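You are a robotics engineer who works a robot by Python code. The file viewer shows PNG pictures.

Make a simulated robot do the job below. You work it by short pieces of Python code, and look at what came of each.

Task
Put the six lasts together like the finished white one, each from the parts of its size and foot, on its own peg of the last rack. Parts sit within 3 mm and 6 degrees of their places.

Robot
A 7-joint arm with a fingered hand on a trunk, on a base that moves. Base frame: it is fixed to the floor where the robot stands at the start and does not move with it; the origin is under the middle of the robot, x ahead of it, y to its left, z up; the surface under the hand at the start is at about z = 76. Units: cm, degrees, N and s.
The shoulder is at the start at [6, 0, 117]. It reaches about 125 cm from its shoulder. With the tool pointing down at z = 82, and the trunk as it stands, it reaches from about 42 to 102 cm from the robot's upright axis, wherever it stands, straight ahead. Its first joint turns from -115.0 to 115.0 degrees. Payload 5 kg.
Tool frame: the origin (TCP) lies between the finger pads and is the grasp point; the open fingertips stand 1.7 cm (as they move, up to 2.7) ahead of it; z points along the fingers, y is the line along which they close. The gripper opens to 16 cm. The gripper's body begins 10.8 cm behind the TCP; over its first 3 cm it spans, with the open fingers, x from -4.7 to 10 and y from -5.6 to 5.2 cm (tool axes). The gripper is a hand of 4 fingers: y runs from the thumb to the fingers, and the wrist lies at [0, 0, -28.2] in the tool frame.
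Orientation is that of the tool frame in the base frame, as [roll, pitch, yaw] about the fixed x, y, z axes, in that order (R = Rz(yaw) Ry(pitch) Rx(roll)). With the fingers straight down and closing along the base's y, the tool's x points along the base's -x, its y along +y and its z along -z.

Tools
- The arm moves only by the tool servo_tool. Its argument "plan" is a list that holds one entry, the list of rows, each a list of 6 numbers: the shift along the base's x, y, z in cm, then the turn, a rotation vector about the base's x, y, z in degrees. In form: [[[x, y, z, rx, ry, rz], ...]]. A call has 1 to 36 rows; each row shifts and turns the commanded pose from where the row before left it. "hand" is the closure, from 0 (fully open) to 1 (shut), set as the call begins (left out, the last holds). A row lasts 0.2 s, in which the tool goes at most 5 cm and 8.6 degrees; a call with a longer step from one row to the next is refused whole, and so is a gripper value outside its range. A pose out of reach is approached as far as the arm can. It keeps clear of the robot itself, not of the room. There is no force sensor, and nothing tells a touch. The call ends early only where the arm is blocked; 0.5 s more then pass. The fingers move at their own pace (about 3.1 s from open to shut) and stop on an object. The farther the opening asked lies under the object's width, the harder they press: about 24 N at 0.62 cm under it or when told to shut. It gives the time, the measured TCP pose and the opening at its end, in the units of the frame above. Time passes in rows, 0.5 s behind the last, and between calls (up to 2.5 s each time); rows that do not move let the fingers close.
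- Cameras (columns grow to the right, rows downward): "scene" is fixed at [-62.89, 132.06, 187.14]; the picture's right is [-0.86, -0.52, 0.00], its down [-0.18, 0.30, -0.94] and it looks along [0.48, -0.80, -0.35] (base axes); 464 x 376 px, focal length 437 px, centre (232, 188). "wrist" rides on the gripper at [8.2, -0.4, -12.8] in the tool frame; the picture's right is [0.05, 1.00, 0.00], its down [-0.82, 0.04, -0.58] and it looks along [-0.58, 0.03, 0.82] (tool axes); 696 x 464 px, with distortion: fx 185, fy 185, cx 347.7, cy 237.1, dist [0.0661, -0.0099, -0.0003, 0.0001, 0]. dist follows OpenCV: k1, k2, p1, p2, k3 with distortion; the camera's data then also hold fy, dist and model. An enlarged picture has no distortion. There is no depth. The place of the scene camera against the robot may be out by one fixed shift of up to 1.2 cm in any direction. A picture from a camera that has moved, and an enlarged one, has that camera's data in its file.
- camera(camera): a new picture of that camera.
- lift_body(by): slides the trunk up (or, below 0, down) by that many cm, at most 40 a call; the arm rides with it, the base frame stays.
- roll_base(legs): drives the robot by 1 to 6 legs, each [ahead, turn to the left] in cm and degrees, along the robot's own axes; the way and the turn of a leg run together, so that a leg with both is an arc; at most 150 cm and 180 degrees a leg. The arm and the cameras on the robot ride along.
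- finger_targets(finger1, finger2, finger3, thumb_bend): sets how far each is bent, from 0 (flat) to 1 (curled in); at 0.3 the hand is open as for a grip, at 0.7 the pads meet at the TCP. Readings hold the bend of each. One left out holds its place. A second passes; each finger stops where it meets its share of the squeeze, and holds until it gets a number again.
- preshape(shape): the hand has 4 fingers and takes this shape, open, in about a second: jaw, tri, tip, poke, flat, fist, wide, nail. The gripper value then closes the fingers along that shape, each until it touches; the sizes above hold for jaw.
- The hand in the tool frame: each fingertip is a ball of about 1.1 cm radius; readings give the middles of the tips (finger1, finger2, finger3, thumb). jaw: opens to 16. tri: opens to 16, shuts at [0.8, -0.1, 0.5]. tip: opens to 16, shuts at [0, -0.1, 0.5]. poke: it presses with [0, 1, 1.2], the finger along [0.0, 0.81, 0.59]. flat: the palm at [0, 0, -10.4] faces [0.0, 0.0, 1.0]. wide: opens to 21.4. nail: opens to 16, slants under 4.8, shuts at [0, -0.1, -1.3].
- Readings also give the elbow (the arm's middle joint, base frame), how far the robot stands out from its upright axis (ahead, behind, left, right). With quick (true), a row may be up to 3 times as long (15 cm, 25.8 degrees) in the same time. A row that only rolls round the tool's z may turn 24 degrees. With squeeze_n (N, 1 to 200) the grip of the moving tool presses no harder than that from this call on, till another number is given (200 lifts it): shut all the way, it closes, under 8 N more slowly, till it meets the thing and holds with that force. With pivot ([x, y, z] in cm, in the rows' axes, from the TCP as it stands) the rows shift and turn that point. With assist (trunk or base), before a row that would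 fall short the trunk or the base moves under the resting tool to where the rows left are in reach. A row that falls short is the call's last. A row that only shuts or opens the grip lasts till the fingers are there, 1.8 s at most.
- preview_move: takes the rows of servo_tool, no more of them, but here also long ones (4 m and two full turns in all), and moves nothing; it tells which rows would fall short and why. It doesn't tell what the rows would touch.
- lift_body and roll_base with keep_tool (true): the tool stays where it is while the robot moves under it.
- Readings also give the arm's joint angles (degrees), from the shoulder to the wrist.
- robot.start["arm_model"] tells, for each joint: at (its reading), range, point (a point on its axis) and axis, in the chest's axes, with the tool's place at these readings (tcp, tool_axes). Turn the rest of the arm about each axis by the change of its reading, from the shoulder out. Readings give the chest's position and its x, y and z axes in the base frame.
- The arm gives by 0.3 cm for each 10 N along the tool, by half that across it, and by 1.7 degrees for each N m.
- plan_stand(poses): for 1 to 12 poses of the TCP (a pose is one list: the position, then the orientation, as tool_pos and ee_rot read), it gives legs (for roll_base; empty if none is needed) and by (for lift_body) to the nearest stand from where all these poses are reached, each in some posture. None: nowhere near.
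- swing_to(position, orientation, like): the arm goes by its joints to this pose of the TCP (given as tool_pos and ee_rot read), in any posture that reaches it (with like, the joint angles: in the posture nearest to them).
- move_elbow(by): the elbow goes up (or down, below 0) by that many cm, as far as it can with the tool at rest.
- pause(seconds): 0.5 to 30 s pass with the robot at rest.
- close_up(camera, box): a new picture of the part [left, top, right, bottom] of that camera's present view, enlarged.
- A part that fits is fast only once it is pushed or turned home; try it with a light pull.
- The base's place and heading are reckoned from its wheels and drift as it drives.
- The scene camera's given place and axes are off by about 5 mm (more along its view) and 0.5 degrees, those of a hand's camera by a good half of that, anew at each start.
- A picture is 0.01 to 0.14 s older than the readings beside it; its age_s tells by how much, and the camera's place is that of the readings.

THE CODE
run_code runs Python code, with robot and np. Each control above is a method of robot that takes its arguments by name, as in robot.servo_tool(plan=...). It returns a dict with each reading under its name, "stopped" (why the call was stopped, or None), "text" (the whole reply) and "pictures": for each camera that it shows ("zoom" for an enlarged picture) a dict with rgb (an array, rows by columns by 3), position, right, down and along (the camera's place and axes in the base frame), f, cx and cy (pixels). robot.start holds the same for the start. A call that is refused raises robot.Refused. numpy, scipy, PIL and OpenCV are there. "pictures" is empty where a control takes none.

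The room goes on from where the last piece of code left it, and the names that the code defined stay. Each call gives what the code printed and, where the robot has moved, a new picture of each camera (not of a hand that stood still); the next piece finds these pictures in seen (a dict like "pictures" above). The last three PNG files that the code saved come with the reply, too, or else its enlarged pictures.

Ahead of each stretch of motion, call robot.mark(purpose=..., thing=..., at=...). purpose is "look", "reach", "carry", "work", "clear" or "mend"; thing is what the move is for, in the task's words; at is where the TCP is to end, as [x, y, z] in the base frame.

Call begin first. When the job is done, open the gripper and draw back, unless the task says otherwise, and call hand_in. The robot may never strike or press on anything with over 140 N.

Request:
begin()

```text
The code runs in /workdir/runs/start0.
t: 0.0
tool_pos: [62.76, 11.61, 100.38]
ee_rot: [-180.0, 0.0, -180.0]
grip_width: 16.02
shape: jaw
bend: [0.3, 0.3, 0.3, 0.3]
fingertips: [[3.02, 8.98, 0.72], [0.01, 9.07, 0.69], [-3.01, 8.97, 0.67], [-0.01, -9.15, 0.45]]
joint angles: [1.3, 25.2, 15.6, 114.8, -10.1, 41.2, -69.5]
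elbow: [30.99, 0.84, 160.34]
trunk travel left (down, up): [-52.5, 46.5]
robot x, y, heading: [0.24, -0.27, -0.1]
stands out: [69.4, 31.0, 35.0, 35.0]
chest position: [-0.07, -0.0, 116.9]
chest axes: [[1.0, 0.0, -0.0001], [0.0, 1.0, -0.0001], [0.0001, 0.0001, 1.0]]
at 0 s; pictures: scene, wrist
```

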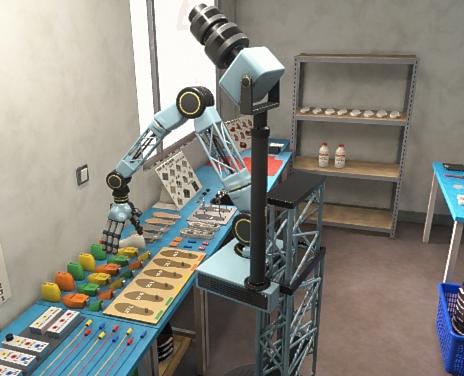

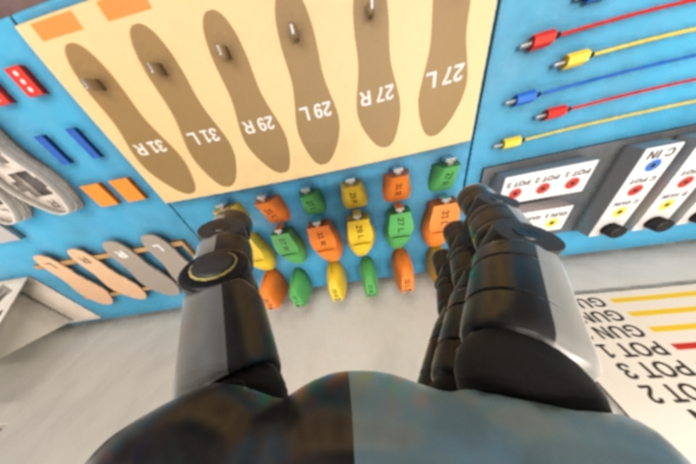

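```python
print(robot.start.keys())
for k,v in robot.start.items():
    if k not in('pictures',): print(k, v)
for k,p in robot.start['pictures'].items():
    print(k,{a:(b if a!='rgb' else b.shape) for a,b in p.items()})
r=robot.close_up(camera='scene',box=[30,210,210,340])
r=robot.close_up(camera='wrist',box=[200,140,480,320])
```

```text
dict_keys(['stopped', 'text', 't', 'tool_pos', 'ee_rot', 'grip_width', 'shape', 'bend', 'fingertips', 'joint angles', 'elbow', 'trunk travel left (down, up)', 'robot x, y, heading', 'stands out', 'chest position', 'chest axes', 'pictures', 'arm_model'])
stopped None
text t: 0.0
tool_pos: [62.76, 11.61, 100.38]
ee_rot: [-180.0, 0.0, -180.0]
grip_width: 16.02
shape: jaw
bend: [0.3, 0.3, 0.3, 0.3]
fingertips: [[3.02, 8.98, 0.72], [0.01, 9.07, 0.69], [-3.01, 8.97, 0.67], [-0.01, -9.15, 0.45]]
joint angles: [1.3, 25.2, 15.6, 114.8, -10.1, 41.2, -69.5]
elbow: [30.99, 0.84, 160.34]
trunk travel left (down, up): [-52.5, 46.5]
robot x, y, heading: [0.24, -0.27, -0.1]
stands out: [69.4, 31.0, 35.0, 35.0]
chest position: [-0.07, -0.0, 116.9]
chest axes: [[1.0, 0.0, -0.0001], [0.0, 1.0, -0.0001], [0.0001, 0.0001, 1.0]]
t 0.0
tool_pos [62.76, 11.61, 100.38]
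ee_rot [-180.0, 0.0, -180.0]
grip_width 16.02
shape jaw
bend [0.3, 0.3, 0.3, 0.3]
fingertips [[3.02, 8.98, 0.72], [0.01, 9.07, 0.69], [-3.01, 8.97, 0.67], [-0.01, -9.15, 0.45]]
joint angles [1.3, 25.2, 15.6, 114.8, -10.1, 41.2, -69.5]
elbow [30.99, 0.84, 160.34]
trunk travel left (down, up) [-52.5, 46.5]
robot x, y, heading [0.24, -0.27, -0.1]
stands out [69.4, 31.0, 35.0, 35.0]
chest position [-0.07, -0.0, 116.9]
chest axes [[1.0, 0.0, -0.0001], [0.0, 1.0, -0.0001], [0.0001, 0.0001, 1.0]]
arm_model {'at': [1.29, 25.24, 15.6, 114.81, -10.07, 41.2, -69.51], 'range': [[-112.0, 112.0], [-18.0, 155.0], [-147.0, 147.0], [2.0, 147.0], [-164.0, 164.0], [-115.0, 115.0], [-172.0, 172.0]], 'point': [[5.99, -0.01, -9.99], [5.99, -0.01, 0.01], [12.37, -0.16, 13.55], [31.06, 0.58, 43.39], [43.42, 4.39, 35.1], [62.76, 11.61, 11.53], [62.77, 11.6, 4.53]], 'axis': [[0.0001, 0.0001, -1.0], [0.0226, 0.9997, 0.0001], [0.4262, -0.0097, 0.9046], [-0.2215, 0.9684, 0.1148], [0.6173, 0.2303, -0.7523], [-0.3501, 0.9367, -0.0005], [0.0004, -0.0004, -1.0]], 'slides': [False, False, False, False, False, False, False], 'tcp': [62.77, 11.6, -16.64], 'tool_axes': [[-1.0, -0.0001, -0.0004], [-0.0001, 1.0, -0.0004], [0.0004, -0.0004, -1.0]]}
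scene {'position': array([-62.89, 132.06, 187.14]), 'right': array([-0.8571, -0.5151,  0.    ]), 'down': array([-0.1797,  0.2991, -0.9371]), 'along': array([ 0.4827, -0.8033, -0.3489]), 'f': 437.1, 'cx': 232.0, 'cy': 188.0, 'age_s': 0.024, 'rgb': (376, 464, 3)}
wrist {'position': array([ 54.69,  11.31, 113.05]), 'right': array([-5.090e-02,  9.987e-01, -5.000e-04]), 'down': array([0.8158, 0.042 , 0.5768]), 'along': array([ 0.5761,  0.029 , -0.8169]), 'f': 185.0, 'cx': 347.7, 'cy': 237.1, 'fy': 185.0, 'dist': array([ 0.0661, -0.0099, -0.0003,  0.0001,  0.    ]), 'model': 'radial', 'age_s': 0.045, 'rgb': (464, 696, 3)}
at 0 s; pictures: 002_zoom.png, 003_zoom.png
```

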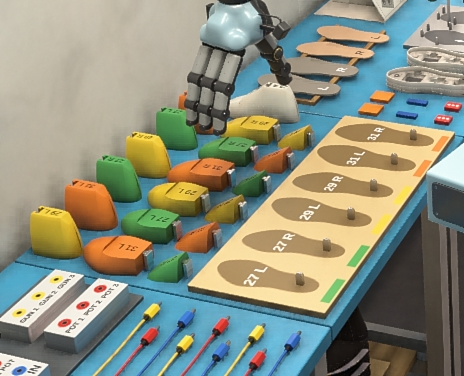

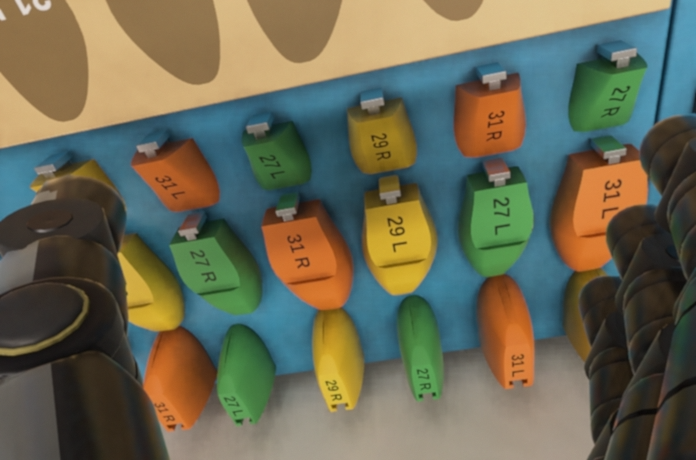

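```python
from PIL import Image
def zoom(cam,box,name=None,scale=None):
    r=robot.close_up(camera=cam,box=box)
    p=r['pictures']['zoom']
    if name:
        im=Image.fromarray(p['rgb'])
        if scale: im=im.resize((int(im.width*scale),int(im.height*scale)),Image.LANCZOS)
        im.save(name)
    return p
a=zoom('scene',[35,255,110,316],'a.png',2)
b=zoom('scene',[85,225,160,286],'b.png',2)
c=zoom('scene',[100,240,210,330],'c.png',2)
print({k:v for k,v in a.items() if k!='rgb'},a['rgb'].shape)
```

```text
{'position': array([-62.89, 132.06, 187.14]), 'right': array([-0.8571, -0.5151,  0.    ]), 'down': array([-0.1797,  0.2991, -0.9371]), 'along': array([ 0.4827, -0.8033, -0.3489]), 'f': 2694.0, 'cx': 1215.1, 'cy': -413.0, 'age_s': 0.024} (376, 464, 3)
at 0 s; pictures: a.png, b.png, c.png
```

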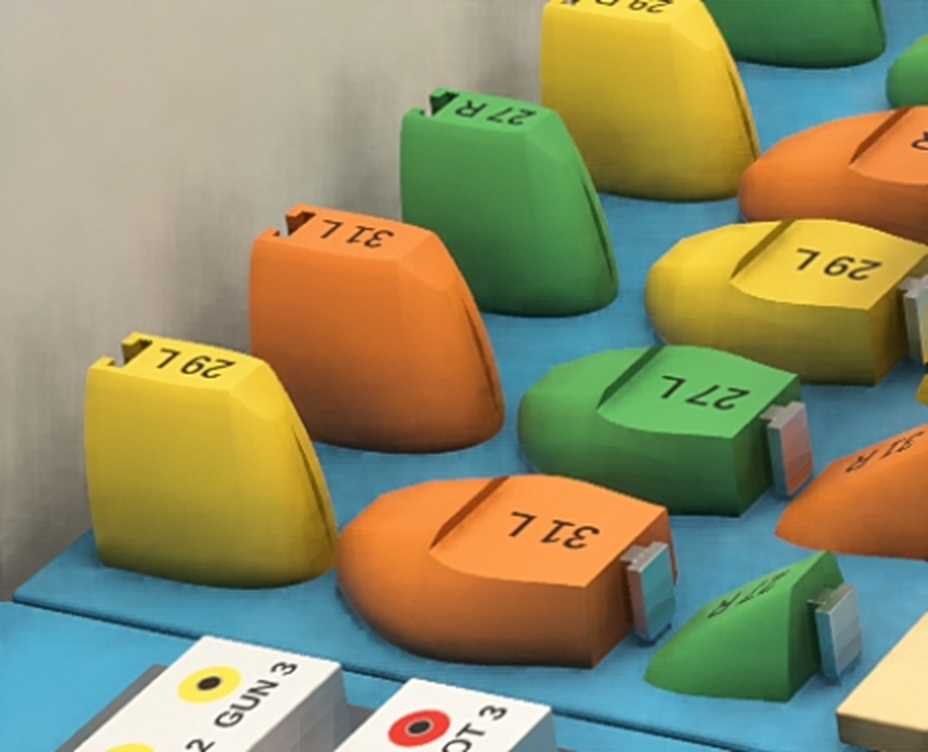

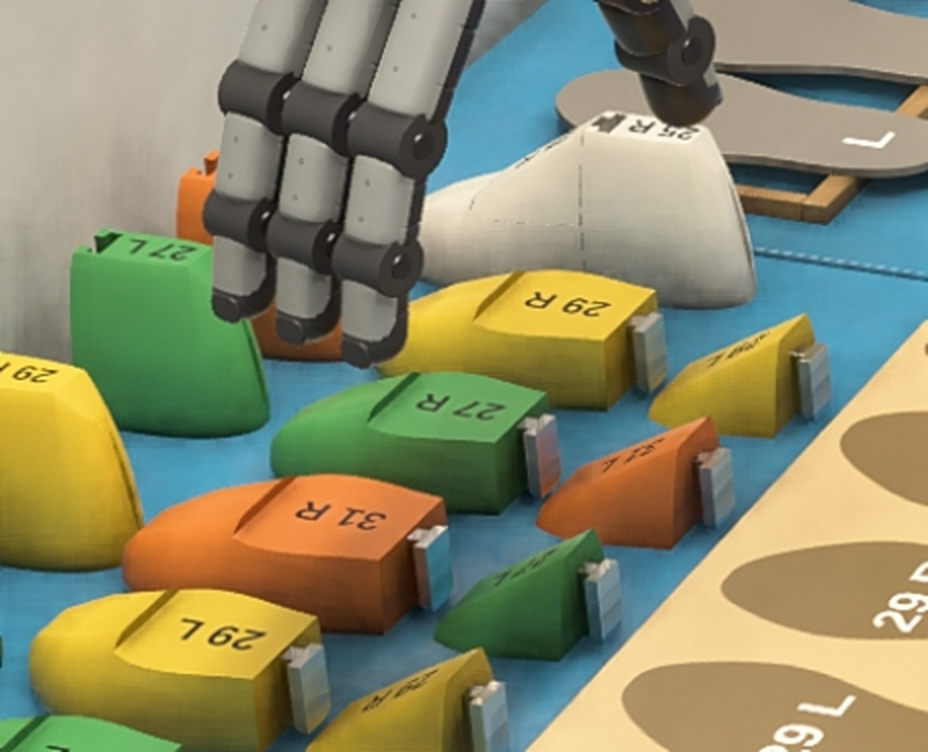

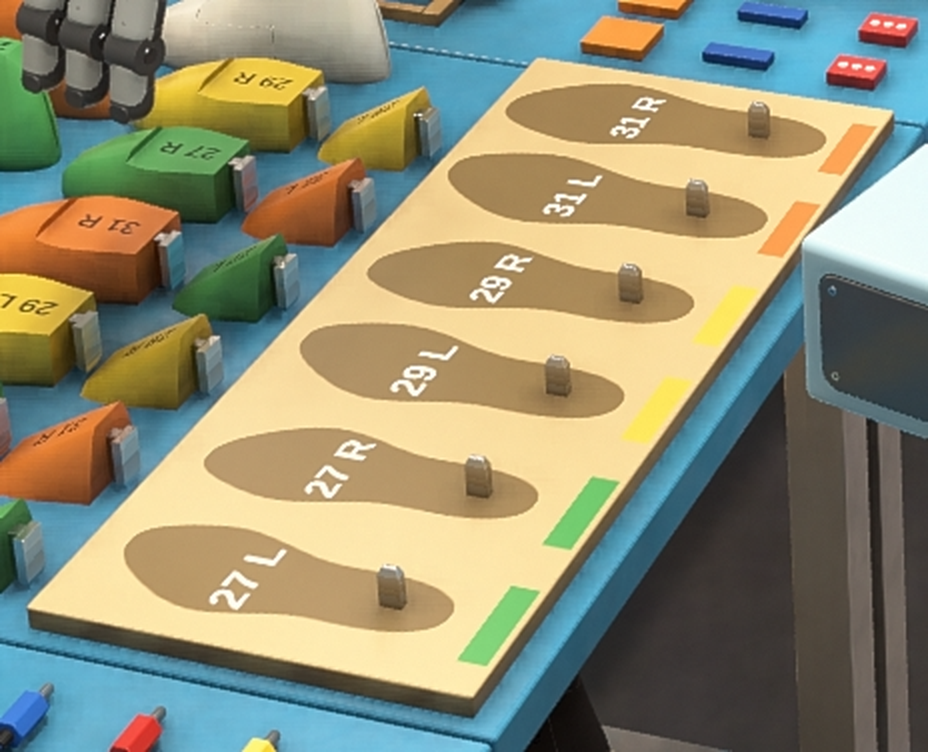

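```python
import cv2, pickle, os
from scipy.spatial.transform import Rotation as Rot
def proj(p,P):
    P=np.atleast_2d(np.array(P,float)); d=P-p['position']
    x=d@p['right']; y=d@p['down']; z=d@p['along']
    u=x/z; v=y/z
    if 'dist' in p and p.get('dist') is not None:
        k1,k2,p1,p2,k3=p['dist']; r2=u*u+v*v
        rad=1+k1*r2+k2*r2**2+k3*r2**3
        u,v=u*rad+2*p1*u*v+p2*(r2+2*u*u), v*rad+p1*(r2+2*v*v)+2*p2*u*v
    return np.stack([p['f']*u+p['cx'],p.get('fy',p['f'])*v+p['cy']],-1)
def ray(p,uv):
    uv=np.atleast_2d(np.array(uv,float))
    if 'dist' in p and p.get('dist') is not None:
        K=np.array([[p['f'],0,p['cx']],[0,p['fy'],p['cy']],[0,0,1]])
        n=cv2.undistortPointsIter(uv.reshape(-1,1,2),K,np.array(p['dist']),None,None,(3,100,1e-9)).reshape(-1,2)
    else:
        n=np.stack([(uv[:,0]-p['cx'])/p['f'],(uv[:,1]-p['cy'])/p.get('fy',p['f'])],-1)
    return n[:,:1]*p['right']+n[:,1:]*p['down']+p['along']
def onz(p,uv,z):
    d=ray(p,uv); t=(z-p['position'][2])/d[:,2]
    return p['position']+d*t[:,None]
w=robot.close_up(camera='wrist',box=[290,160,406,237])['pictures']['zoom']
print({k:v for k,v in w.items() if k!='rgb'},w['rgb'].shape)
w=robot.close_up(camera='wrist',box=[60,20,176,97])['pictures']['zoom']
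print({k:v for k,v in w.items() if k!='rgb'},w['rgb'].shape)
S0=robot.start['pictures']['scene'];W0=robot.start['pictures']['wrist']
print(onz(W0,[[20,25],[165,203],[465,170],[497,0]],77))
print(onz(S0,[[104,312],[156,323],[164,248],[206,253]],77))
print(os.listdir('.'))
```

```text
{'position': array([ 54.69,  11.31, 113.05]), 'right': array([-5.090e-02,  9.987e-01, -5.000e-04]), 'down': array([0.8158, 0.042 , 0.5768]), 'along': array([ 0.5761,  0.029 , -0.8169]), 'f': 1117.0, 'cx': 346.1, 'cy': 460.1, 'age_s': 0.045} (460, 696, 3)
{'position': array([ 54.69,  11.31, 113.05]), 'right': array([-5.090e-02,  9.987e-01, -5.000e-04]), 'down': array([0.8158, 0.042 , 0.5768]), 'along': array([ 0.5761,  0.029 , -0.8169]), 'f': 1177.5, 'cx': 1680.0, 'cy': 1267.6, 'age_s': 0.045} (460, 696, 3)
[[ 49.97598142 -29.77730868  77.        ]
 [ 73.59858794 -24.68683931  77.        ]
 [ 63.80556863  33.51760559  77.        ]
 [ 44.57936236  28.63205672  77.        ]]
[[ 59.42773445  30.36516303  77.        ]
 [ 36.53476544  24.84760122  77.        ]
 [ 73.50605826 -25.26367344  77.        ]
 [ 51.46978591 -32.2028837   77.        ]]
['now.json', '.link', '.new', 'a.png', '.mark', 'c.png', '.shown', 'printed.txt', 'pics', 'b.png']
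at 0 s; pictures: 007_zoom.png, 008_zoom.png
```

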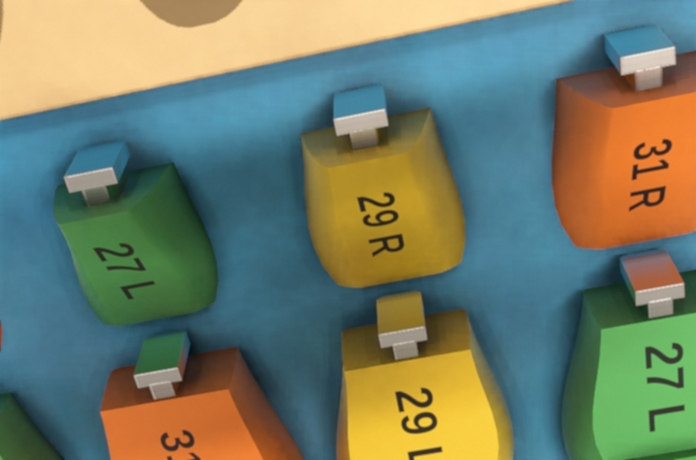

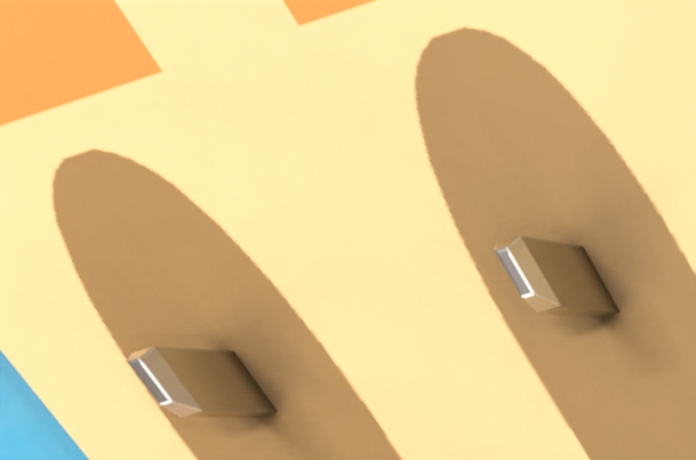

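```python
def tiles(cam,box,step=None):
    tw,th=(116,77) if cam=='wrist' else (77,62)
    W,H=(696,464) if cam=='wrist' else (464,376)
    l,t,r,b=box
    nx=max(1,int(np.ceil((r-l-tw)/(tw*0.75)))+1); ny=max(1,int(np.ceil((b-t-th)/(th*0.75)))+1)
    out=[]
    for y in np.linspace(t,max(t,b-th),ny):
        for x in np.linspace(l,max(l,r-tw),nx):
            x0=int(min(max(round(x),0),W-tw));y0=int(min(max(round(y),0),H-th))
            out.append(robot.close_up(camera=cam,box=[x0,y0,x0+tw,y0+th])['pictures']['zoom'])
    return out
def render(ts,P):
    # P: HxWx3 world points -> colours sampled from tiles
    H,W=P.shape[:2]; Q=P.reshape(-1,3)
    out=np.zeros((H,W,3),np.float32); best=np.full((H,W),-1e9,np.float32)
    for p in ts:
        uv=proj(p,Q).reshape(H,W,2).astype(np.float32)
        h,w=p['rgb'].shape[:2]
        front=((Q-p['position'])@p['along']).reshape(H,W)>0
        m=np.minimum(np.minimum(uv[...,0],w-uv[...,0]),np.minimum(uv[...,1],h-uv[...,1]))
        if p['f']<500: m=np.where(m>0,0.01,m)
        sel=(m>0)&(m>best)&front
        if not sel.any(): continue
        im=cv2.remap(p['rgb'],uv[...,0]-0.5,uv[...,1]-0.5,cv2.INTER_CUBIC,borderMode=cv2.BORDER_REPLICATE)
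        out[sel]=im[sel]; best[sel]=m[sel]
    return out.astype(np.uint8)
def view(ts,center,width,size=(900,700),up=None):
    # virtual pinhole camera looking at centre, width cm across there
    p=ts[0]; c=np.array(center,float); a=c-p['position']; D=np.linalg.norm(a); a/=D
    dn=p['down'] if up is None else -np.array(up,float)
    r=np.cross(dn,a); r/=np.linalg.norm(r); d=np.cross(a,r)
    f=size[0]*D/width
    v=dict(position=p['position'].copy(),right=r,down=d,along=a,f=f,cx=size[0]/2,cy=size[1]/2)
    uu,vv=np.meshgrid(np.arange(size[0])+0.5,np.arange(size[1])+0.5)
    P=p['position']+((uu-v['cx'])/f)[...,None]*r+((vv-v['cy'])/f)[...,None]*d+a
    v['rgb']=render(ts,P)
    return v
def save(im,name):
    Image.fromarray(im['rgb'] if isinstance(im,dict) else im).save(name)
import time
t0=time.time()
TW0=tiles('wrist',[0,0,520,330]); print(len(TW0),time.time()-t0)
TS0=tiles('scene',[30,220,215,335]); print(len(TS0),time.time()-t0)
def ortho(ts,z,x0,x1,y0,y1,res=0.05,ang=0,org=(0,0)):
    # up = +x', left = +y'
    xs=np.arange(x1,x0,-res)-res/2; ys=np.arange(y1,y0,-res)-res/2
    Y,X=np.meshgrid(ys,xs); c,s=np.cos(np.radians(ang)),np.sin(np.radians(ang))
    P=np.stack([org[0]+c*X-s*Y,org[1]+s*X+c*Y,np.full_like(X,z)],-1)
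    return render(ts,P)
save(ortho(TW0,77,30,110,-45,50,0.08),'a.png')
save(ortho(TS0,77,30,110,-45,50,0.08),'b.png')
```

```text
36 34.13932228088379
9 39.04268503189087
at 0 s; pictures: a.png, b.png
```

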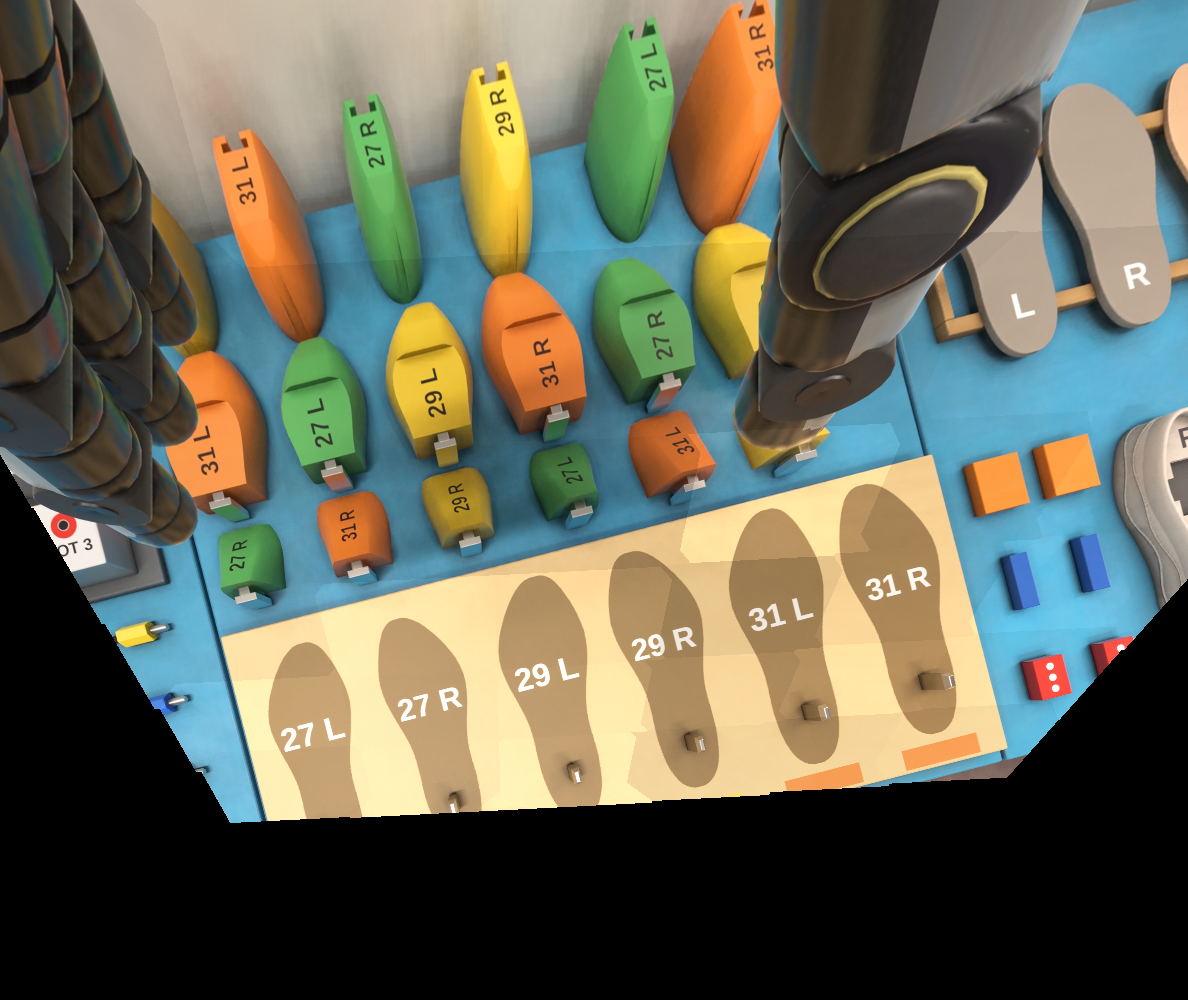

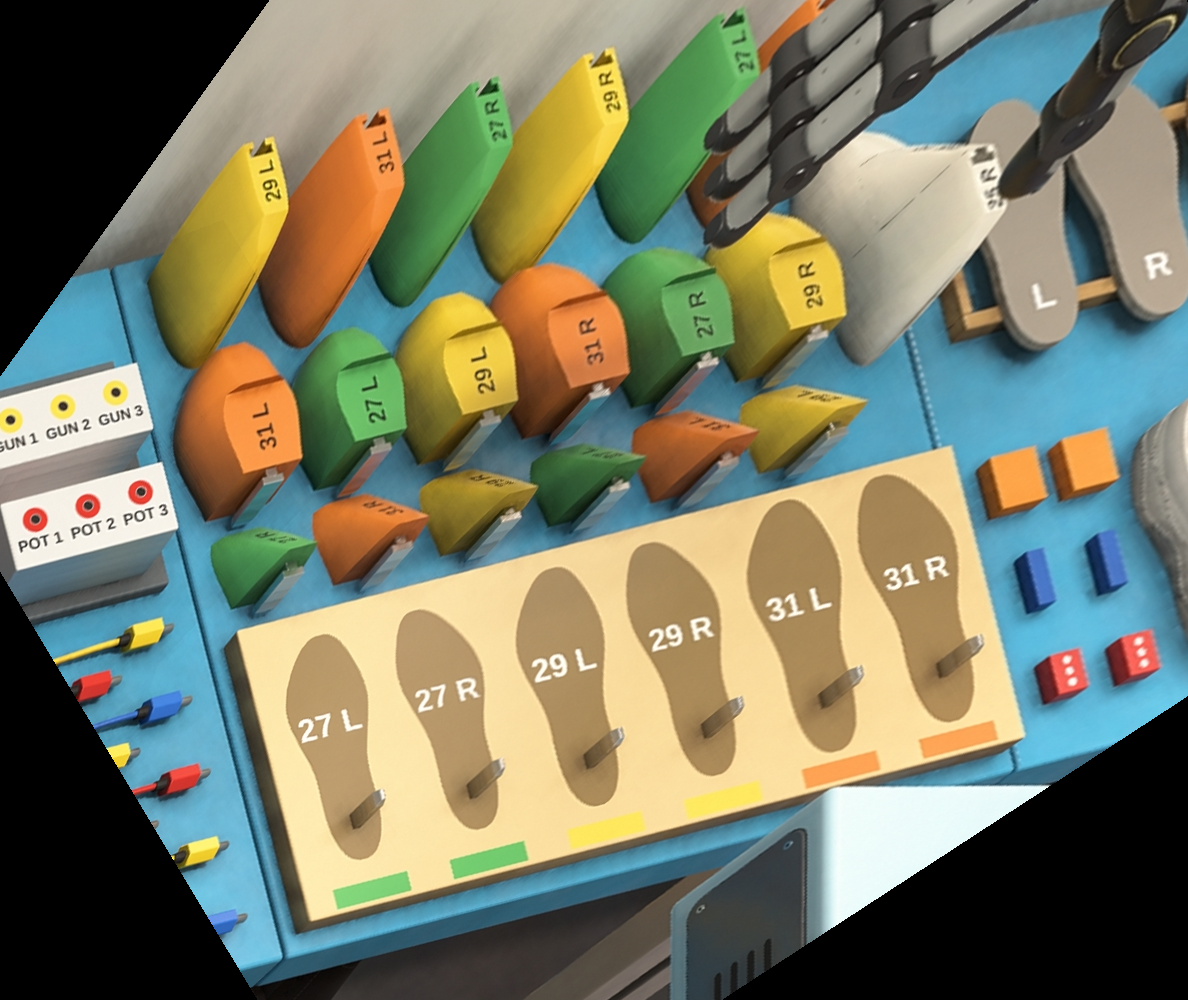

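```python
from PIL import ImageDraw
def grid(v,step=50,lab=True):
    im=Image.fromarray(v['rgb'] if isinstance(v,dict) else v).convert('RGB'); d=ImageDraw.Draw(im)
    for x in range(0,im.width,step):
        for y in range(0,im.height,step):
            d.line([x-2,y,x+2,y],fill=(255,0,255)); d.line([x,y-2,x,y+2],fill=(255,0,255))
    if lab:
        for x in range(0,im.width,step*2): d.text((x+2,2),str(x),fill=(255,0,255))
        for y in range(0,im.height,step*2): d.text((2,y+2),str(y),fill=(255,0,255))
    return np.array(im)
v1=view(TW0,[78,13,79],30,(1200,1000),up=[1,0.25,0]); save(v1,'a.png')
v2=view(TS0,[78,13,79],36,(1200,800),up=[0,0,1]); save(v2,'b.png')
v3=view(TS0,[84,-10,79],36,(1200,800),up=[0,0,1]); save(v3,'c.png')
```

```text
at 0 s; pictures: a.png, b.png, c.png
```

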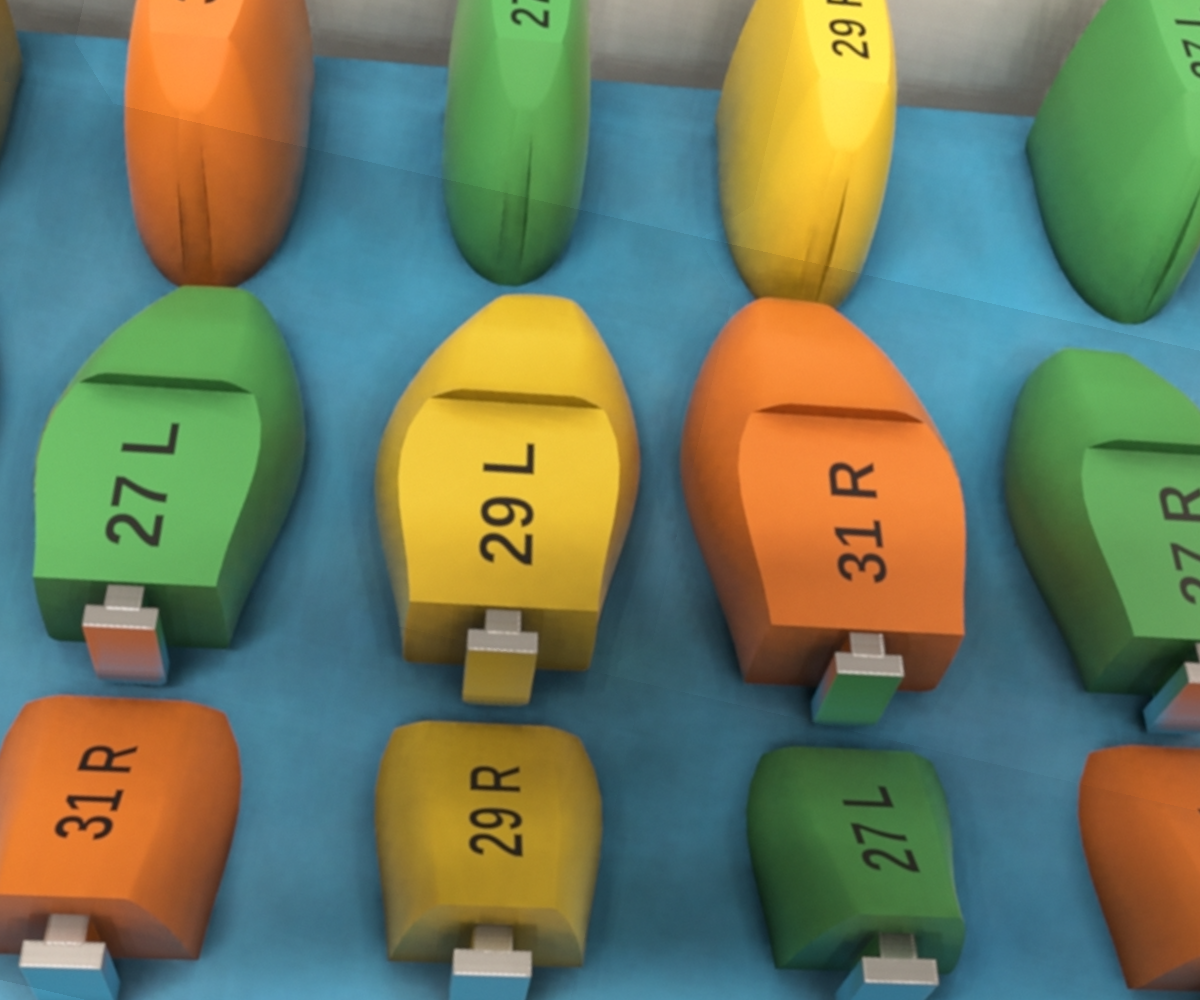

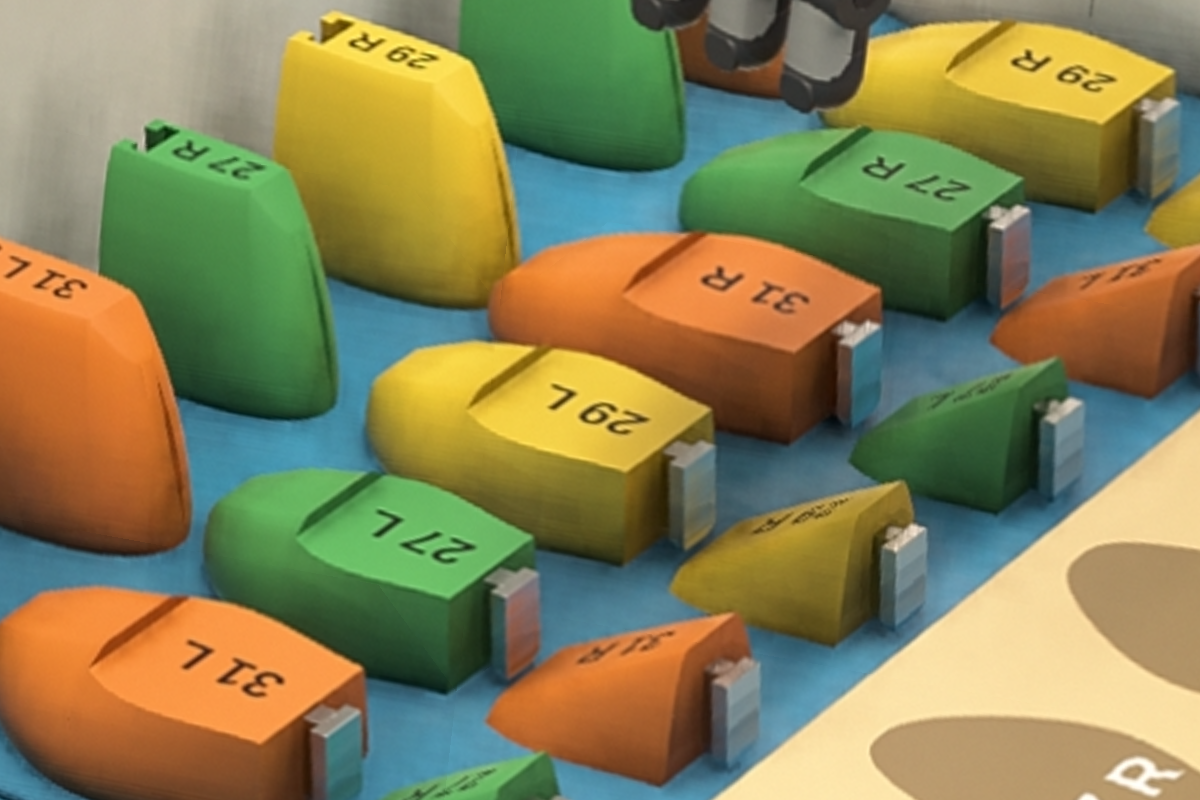

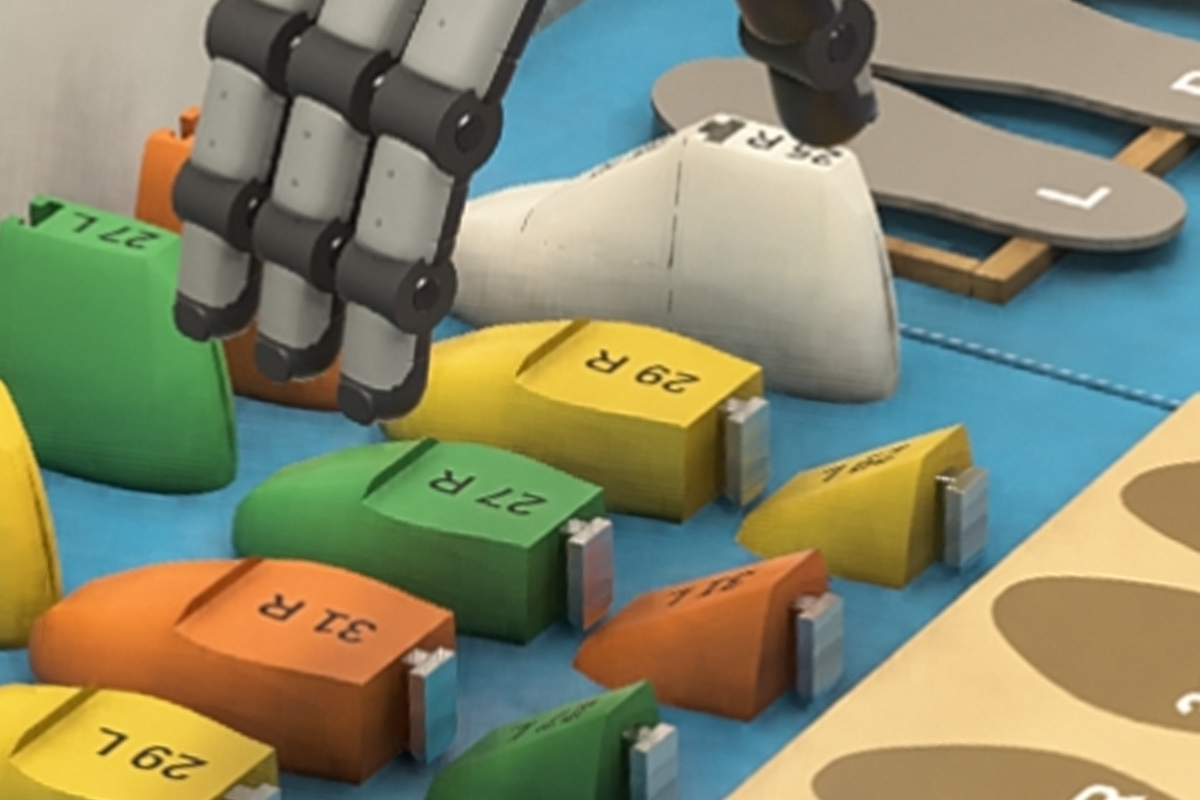

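```python
def tri(obs):
    A=np.zeros((3,3));b=np.zeros(3);R=[]
    for p,uv in obs:
        d=ray(p,uv)[0]; d/=np.linalg.norm(d); M=np.eye(3)-np.outer(d,d)
        A+=M;b+=M@p['position'];R.append((M,p['position']))
    X=np.linalg.solve(A,b)
    return X,[round(float(np.linalg.norm(M@(X-o))),2) for M,o in R]
C=[((409,602),(626,472)),((600,611),(712,408)),((404,660),(624,563)),((34,577),(449,599)),((217,586),(533,535)),((50,638),(446,692)),((771,624),(793,353)),((964,635),(880,290)),((745,682),(790,442))]
for a,b in C: print(np.round(tri([(v1,a),(v2,b)])[0],2),tri([(v1,a),(v2,b)])[1])
def panel(views,cols=3):
    ims=[v['rgb'] if isinstance(v,dict) else v for v in views]
    while len(ims)%cols: ims.append(np.zeros_like(ims[0]))
    return np.vstack([np.hstack(ims[i:i+cols]) for i in range(0,len(ims),cols)])
pts=[[59.1,32.2,77],[73.6,-24.6,77],[50.1,-30.5,77],[55.5,-24.5,78],[50.5,-5.5,78],[48,4,78]]
pw=[view(TW0,p,8,(400,400),up=[1,0.25,0]) for p in pts]
ps=[view(TS0,p,8,(400,400),up=[0,0,1]) for p in pts]
save(grid(panel(pw)),'a.png');save(grid(panel(ps)),'b.png')
```

```text
[72.97 16.38 80.17] [0.11, 0.11]
[74.04 12.14 80.25] [0.12, 0.12]
[73.05 16.45 77.07] [0.17, 0.17]
[71.1  24.56 79.99] [0.11, 0.11]
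[72.08 20.63 80.1 ] [0.1, 0.1]
[71.16 24.71 76.92] [0.15, 0.15]
[74.86  8.23 80.32] [0.14, 0.14]
[75.92  3.78 80.4 ] [0.15, 0.15]
[74.96  8.25 77.19] [0.17, 0.17]
at 0 s; pictures: a.png, b.png
```

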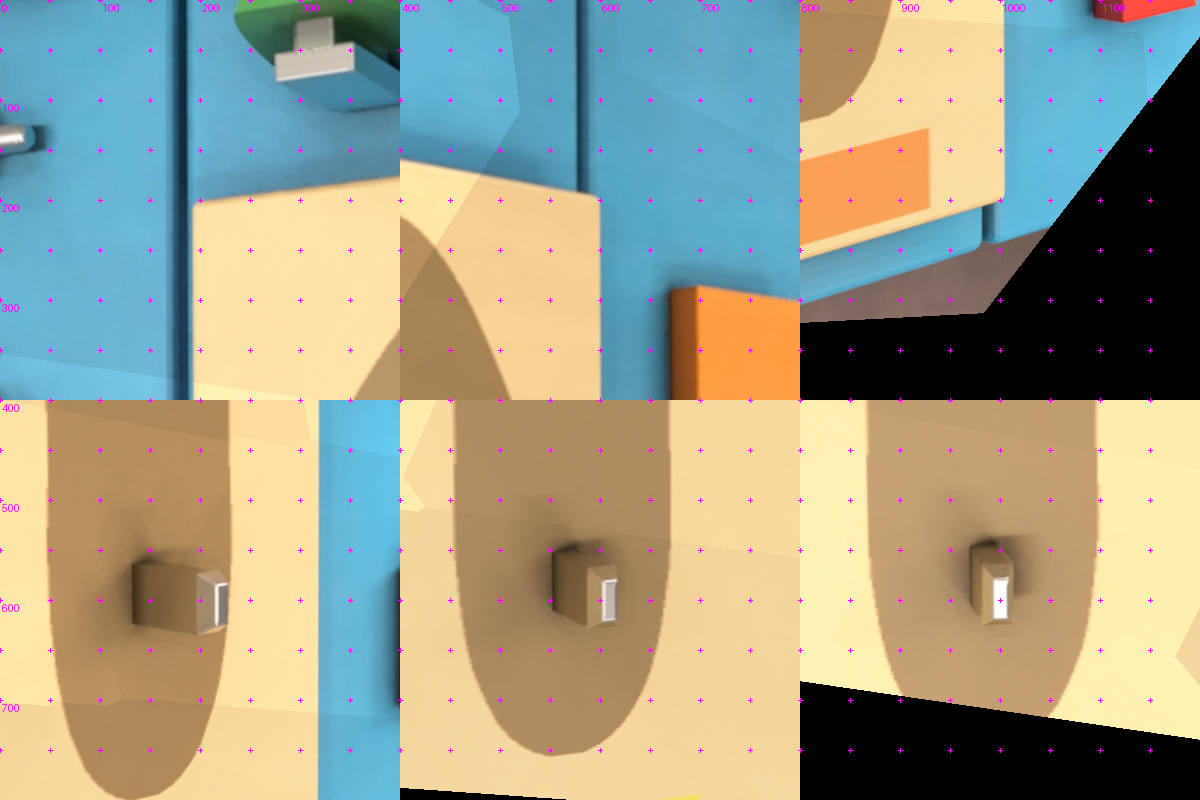

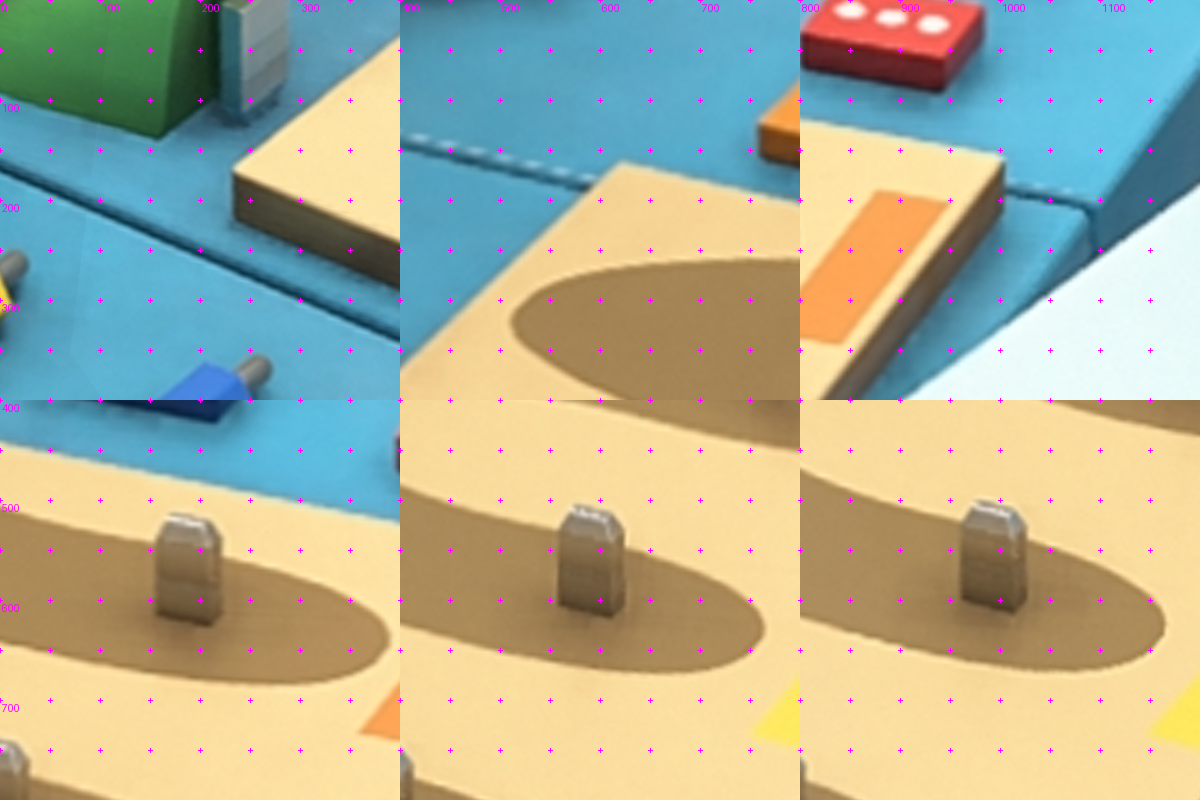

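```python
from scipy.optimize import least_squares
def patch(ts,c,size=5.0,res=0.04):
    return ortho(ts,c[2],-size/2,size/2,-size/2,size/2,res,0,(c[0],c[1]))
def gray(im): return cv2.cvtColor(im,cv2.COLOR_RGB2GRAY).astype(np.float32)
def match_patch(tsA,tsB,c,size=4.0,search=1.6,res=0.04,cB=None):
    cB=c if cB is None else cB
    A=patch(tsA,c,size,res); B=patch(tsB,cB,size+2*search,res)
    if (A.sum(-1)==0).mean()>0.01: return None
    a=cv2.GaussianBlur(A.astype(np.float32),(0,0),1.0); b=cv2.GaussianBlur(B.astype(np.float32),(0,0),1.0)
    m=cv2.matchTemplate(b,a,cv2.TM_CCOEFF_NORMED); _,mx,_,(i,j)=cv2.minMaxLoc(m)
    if not(0<i<m.shape[1]-1 and 0<j<m.shape[0]-1): return None
    di=0.5*(m[j,i-1]-m[j,i+1])/(m[j,i-1]-2*m[j,i]+m[j,i+1]); dj=0.5*(m[j-1,i]-m[j+1,i])/(m[j-1,i]-2*m[j,i]+m[j+1,i])
    oy=-((i+di)-(m.shape[1]-1)/2)*res; ox=-((j+dj)-(m.shape[0]-1)/2)*res
    return np.array([cB[0]+ox,cB[1]+oy,cB[2]]),mx
def o2w(px,py,z=77): return [110-py*0.08,50-px*0.08,z]
rackpts=[o2w(*p) for p in [(313,737),(430,705),(546,675),(663,645),(780,615),(897,583),(306,650),(402,626),(540,583),(635,558),(772,516),(866,492),(700,780),(815,757),(860,772),(905,758),(975,742)]]
corr=[]
for c in rackpts:
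    r=match_patch(TW0,TS0,c,size=3.0,cB=[c[0]+0.6,c[1]-1.2,77])
    if r is None: print('none');continue
    print(np.round(c,2),np.round(r[0]-c,2),round(r[1],3))
    if r[1]>0.8: corr.append((np.array(c),r[0]))
```

```text
[51.04 24.96 77.  ] [ 0.71 -1.38  0.  ] 0.98
[53.6 15.6 77. ] [ 0.75 -1.39  0.  ] 0.981
[56.    6.32 77.  ] [ 0.76 -1.38  0.  ] 0.98
[58.4  -3.04 77.  ] [ 0.79 -1.4   0.  ] 0.963
[ 60.8 -12.4  77. ] [ 0.81 -1.41  0.  ] 0.979
[ 63.36 -21.76  77.  ] [ 0.83 -1.45  0.  ] 0.978
[58.   25.52 77.  ] [ 0.65 -1.42  0.  ] 0.997
[59.92 17.84 77.  ] [ 0.67 -1.43  0.  ] 0.995
[63.36  6.8  77.  ] [ 0.69 -1.43  0.  ] 0.986
[65.36 -0.8  77.  ] [ 0.7  -1.44  0.  ] 0.986
[ 68.72 -11.76  77.  ] [ 0.68 -1.49  0.  ] 0.984
[ 70.64 -19.28  77.  ] [ 0.72 -1.5   0.  ] 0.975
[47.6 -6.  77. ] [ 0.9  -1.32  0.  ] 0.919
[ 49.44 -15.2   77.  ] [ 0.94 -1.34  0.  ] 0.994
none
[ 49.36 -22.4   77.  ] [ 0.92 -1.4   0.  ] 0.853
[ 50.64 -28.    77.  ] [ 0.9  -1.38  0.  ] 0.763
at 0 s; pictures: none, as the robot has not moved
```

```python
TS0+=tiles('scene',[70,160,170,240])
v=view(TS0,[62.7,11.6,107],34,(1000,1000),up=[0,0,1]); save(v,'a.png')
va=view(TW0,[91,15,84],16,(1200,700),up=[1,0.25,0]); 
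vb=view(TW0,[96,-1,84],16,(1200,500),up=[1,0.25,0]); save(grid(np.vstack([va['rgb'],vb['rgb']])),'b.png')
vc=view(TS0,[87,25,81],24,(1200,900),up=[0,0,1]); save(grid(vc),'c.png')
```

```text
at 0 s; pictures: a.png, b.png, c.png
```

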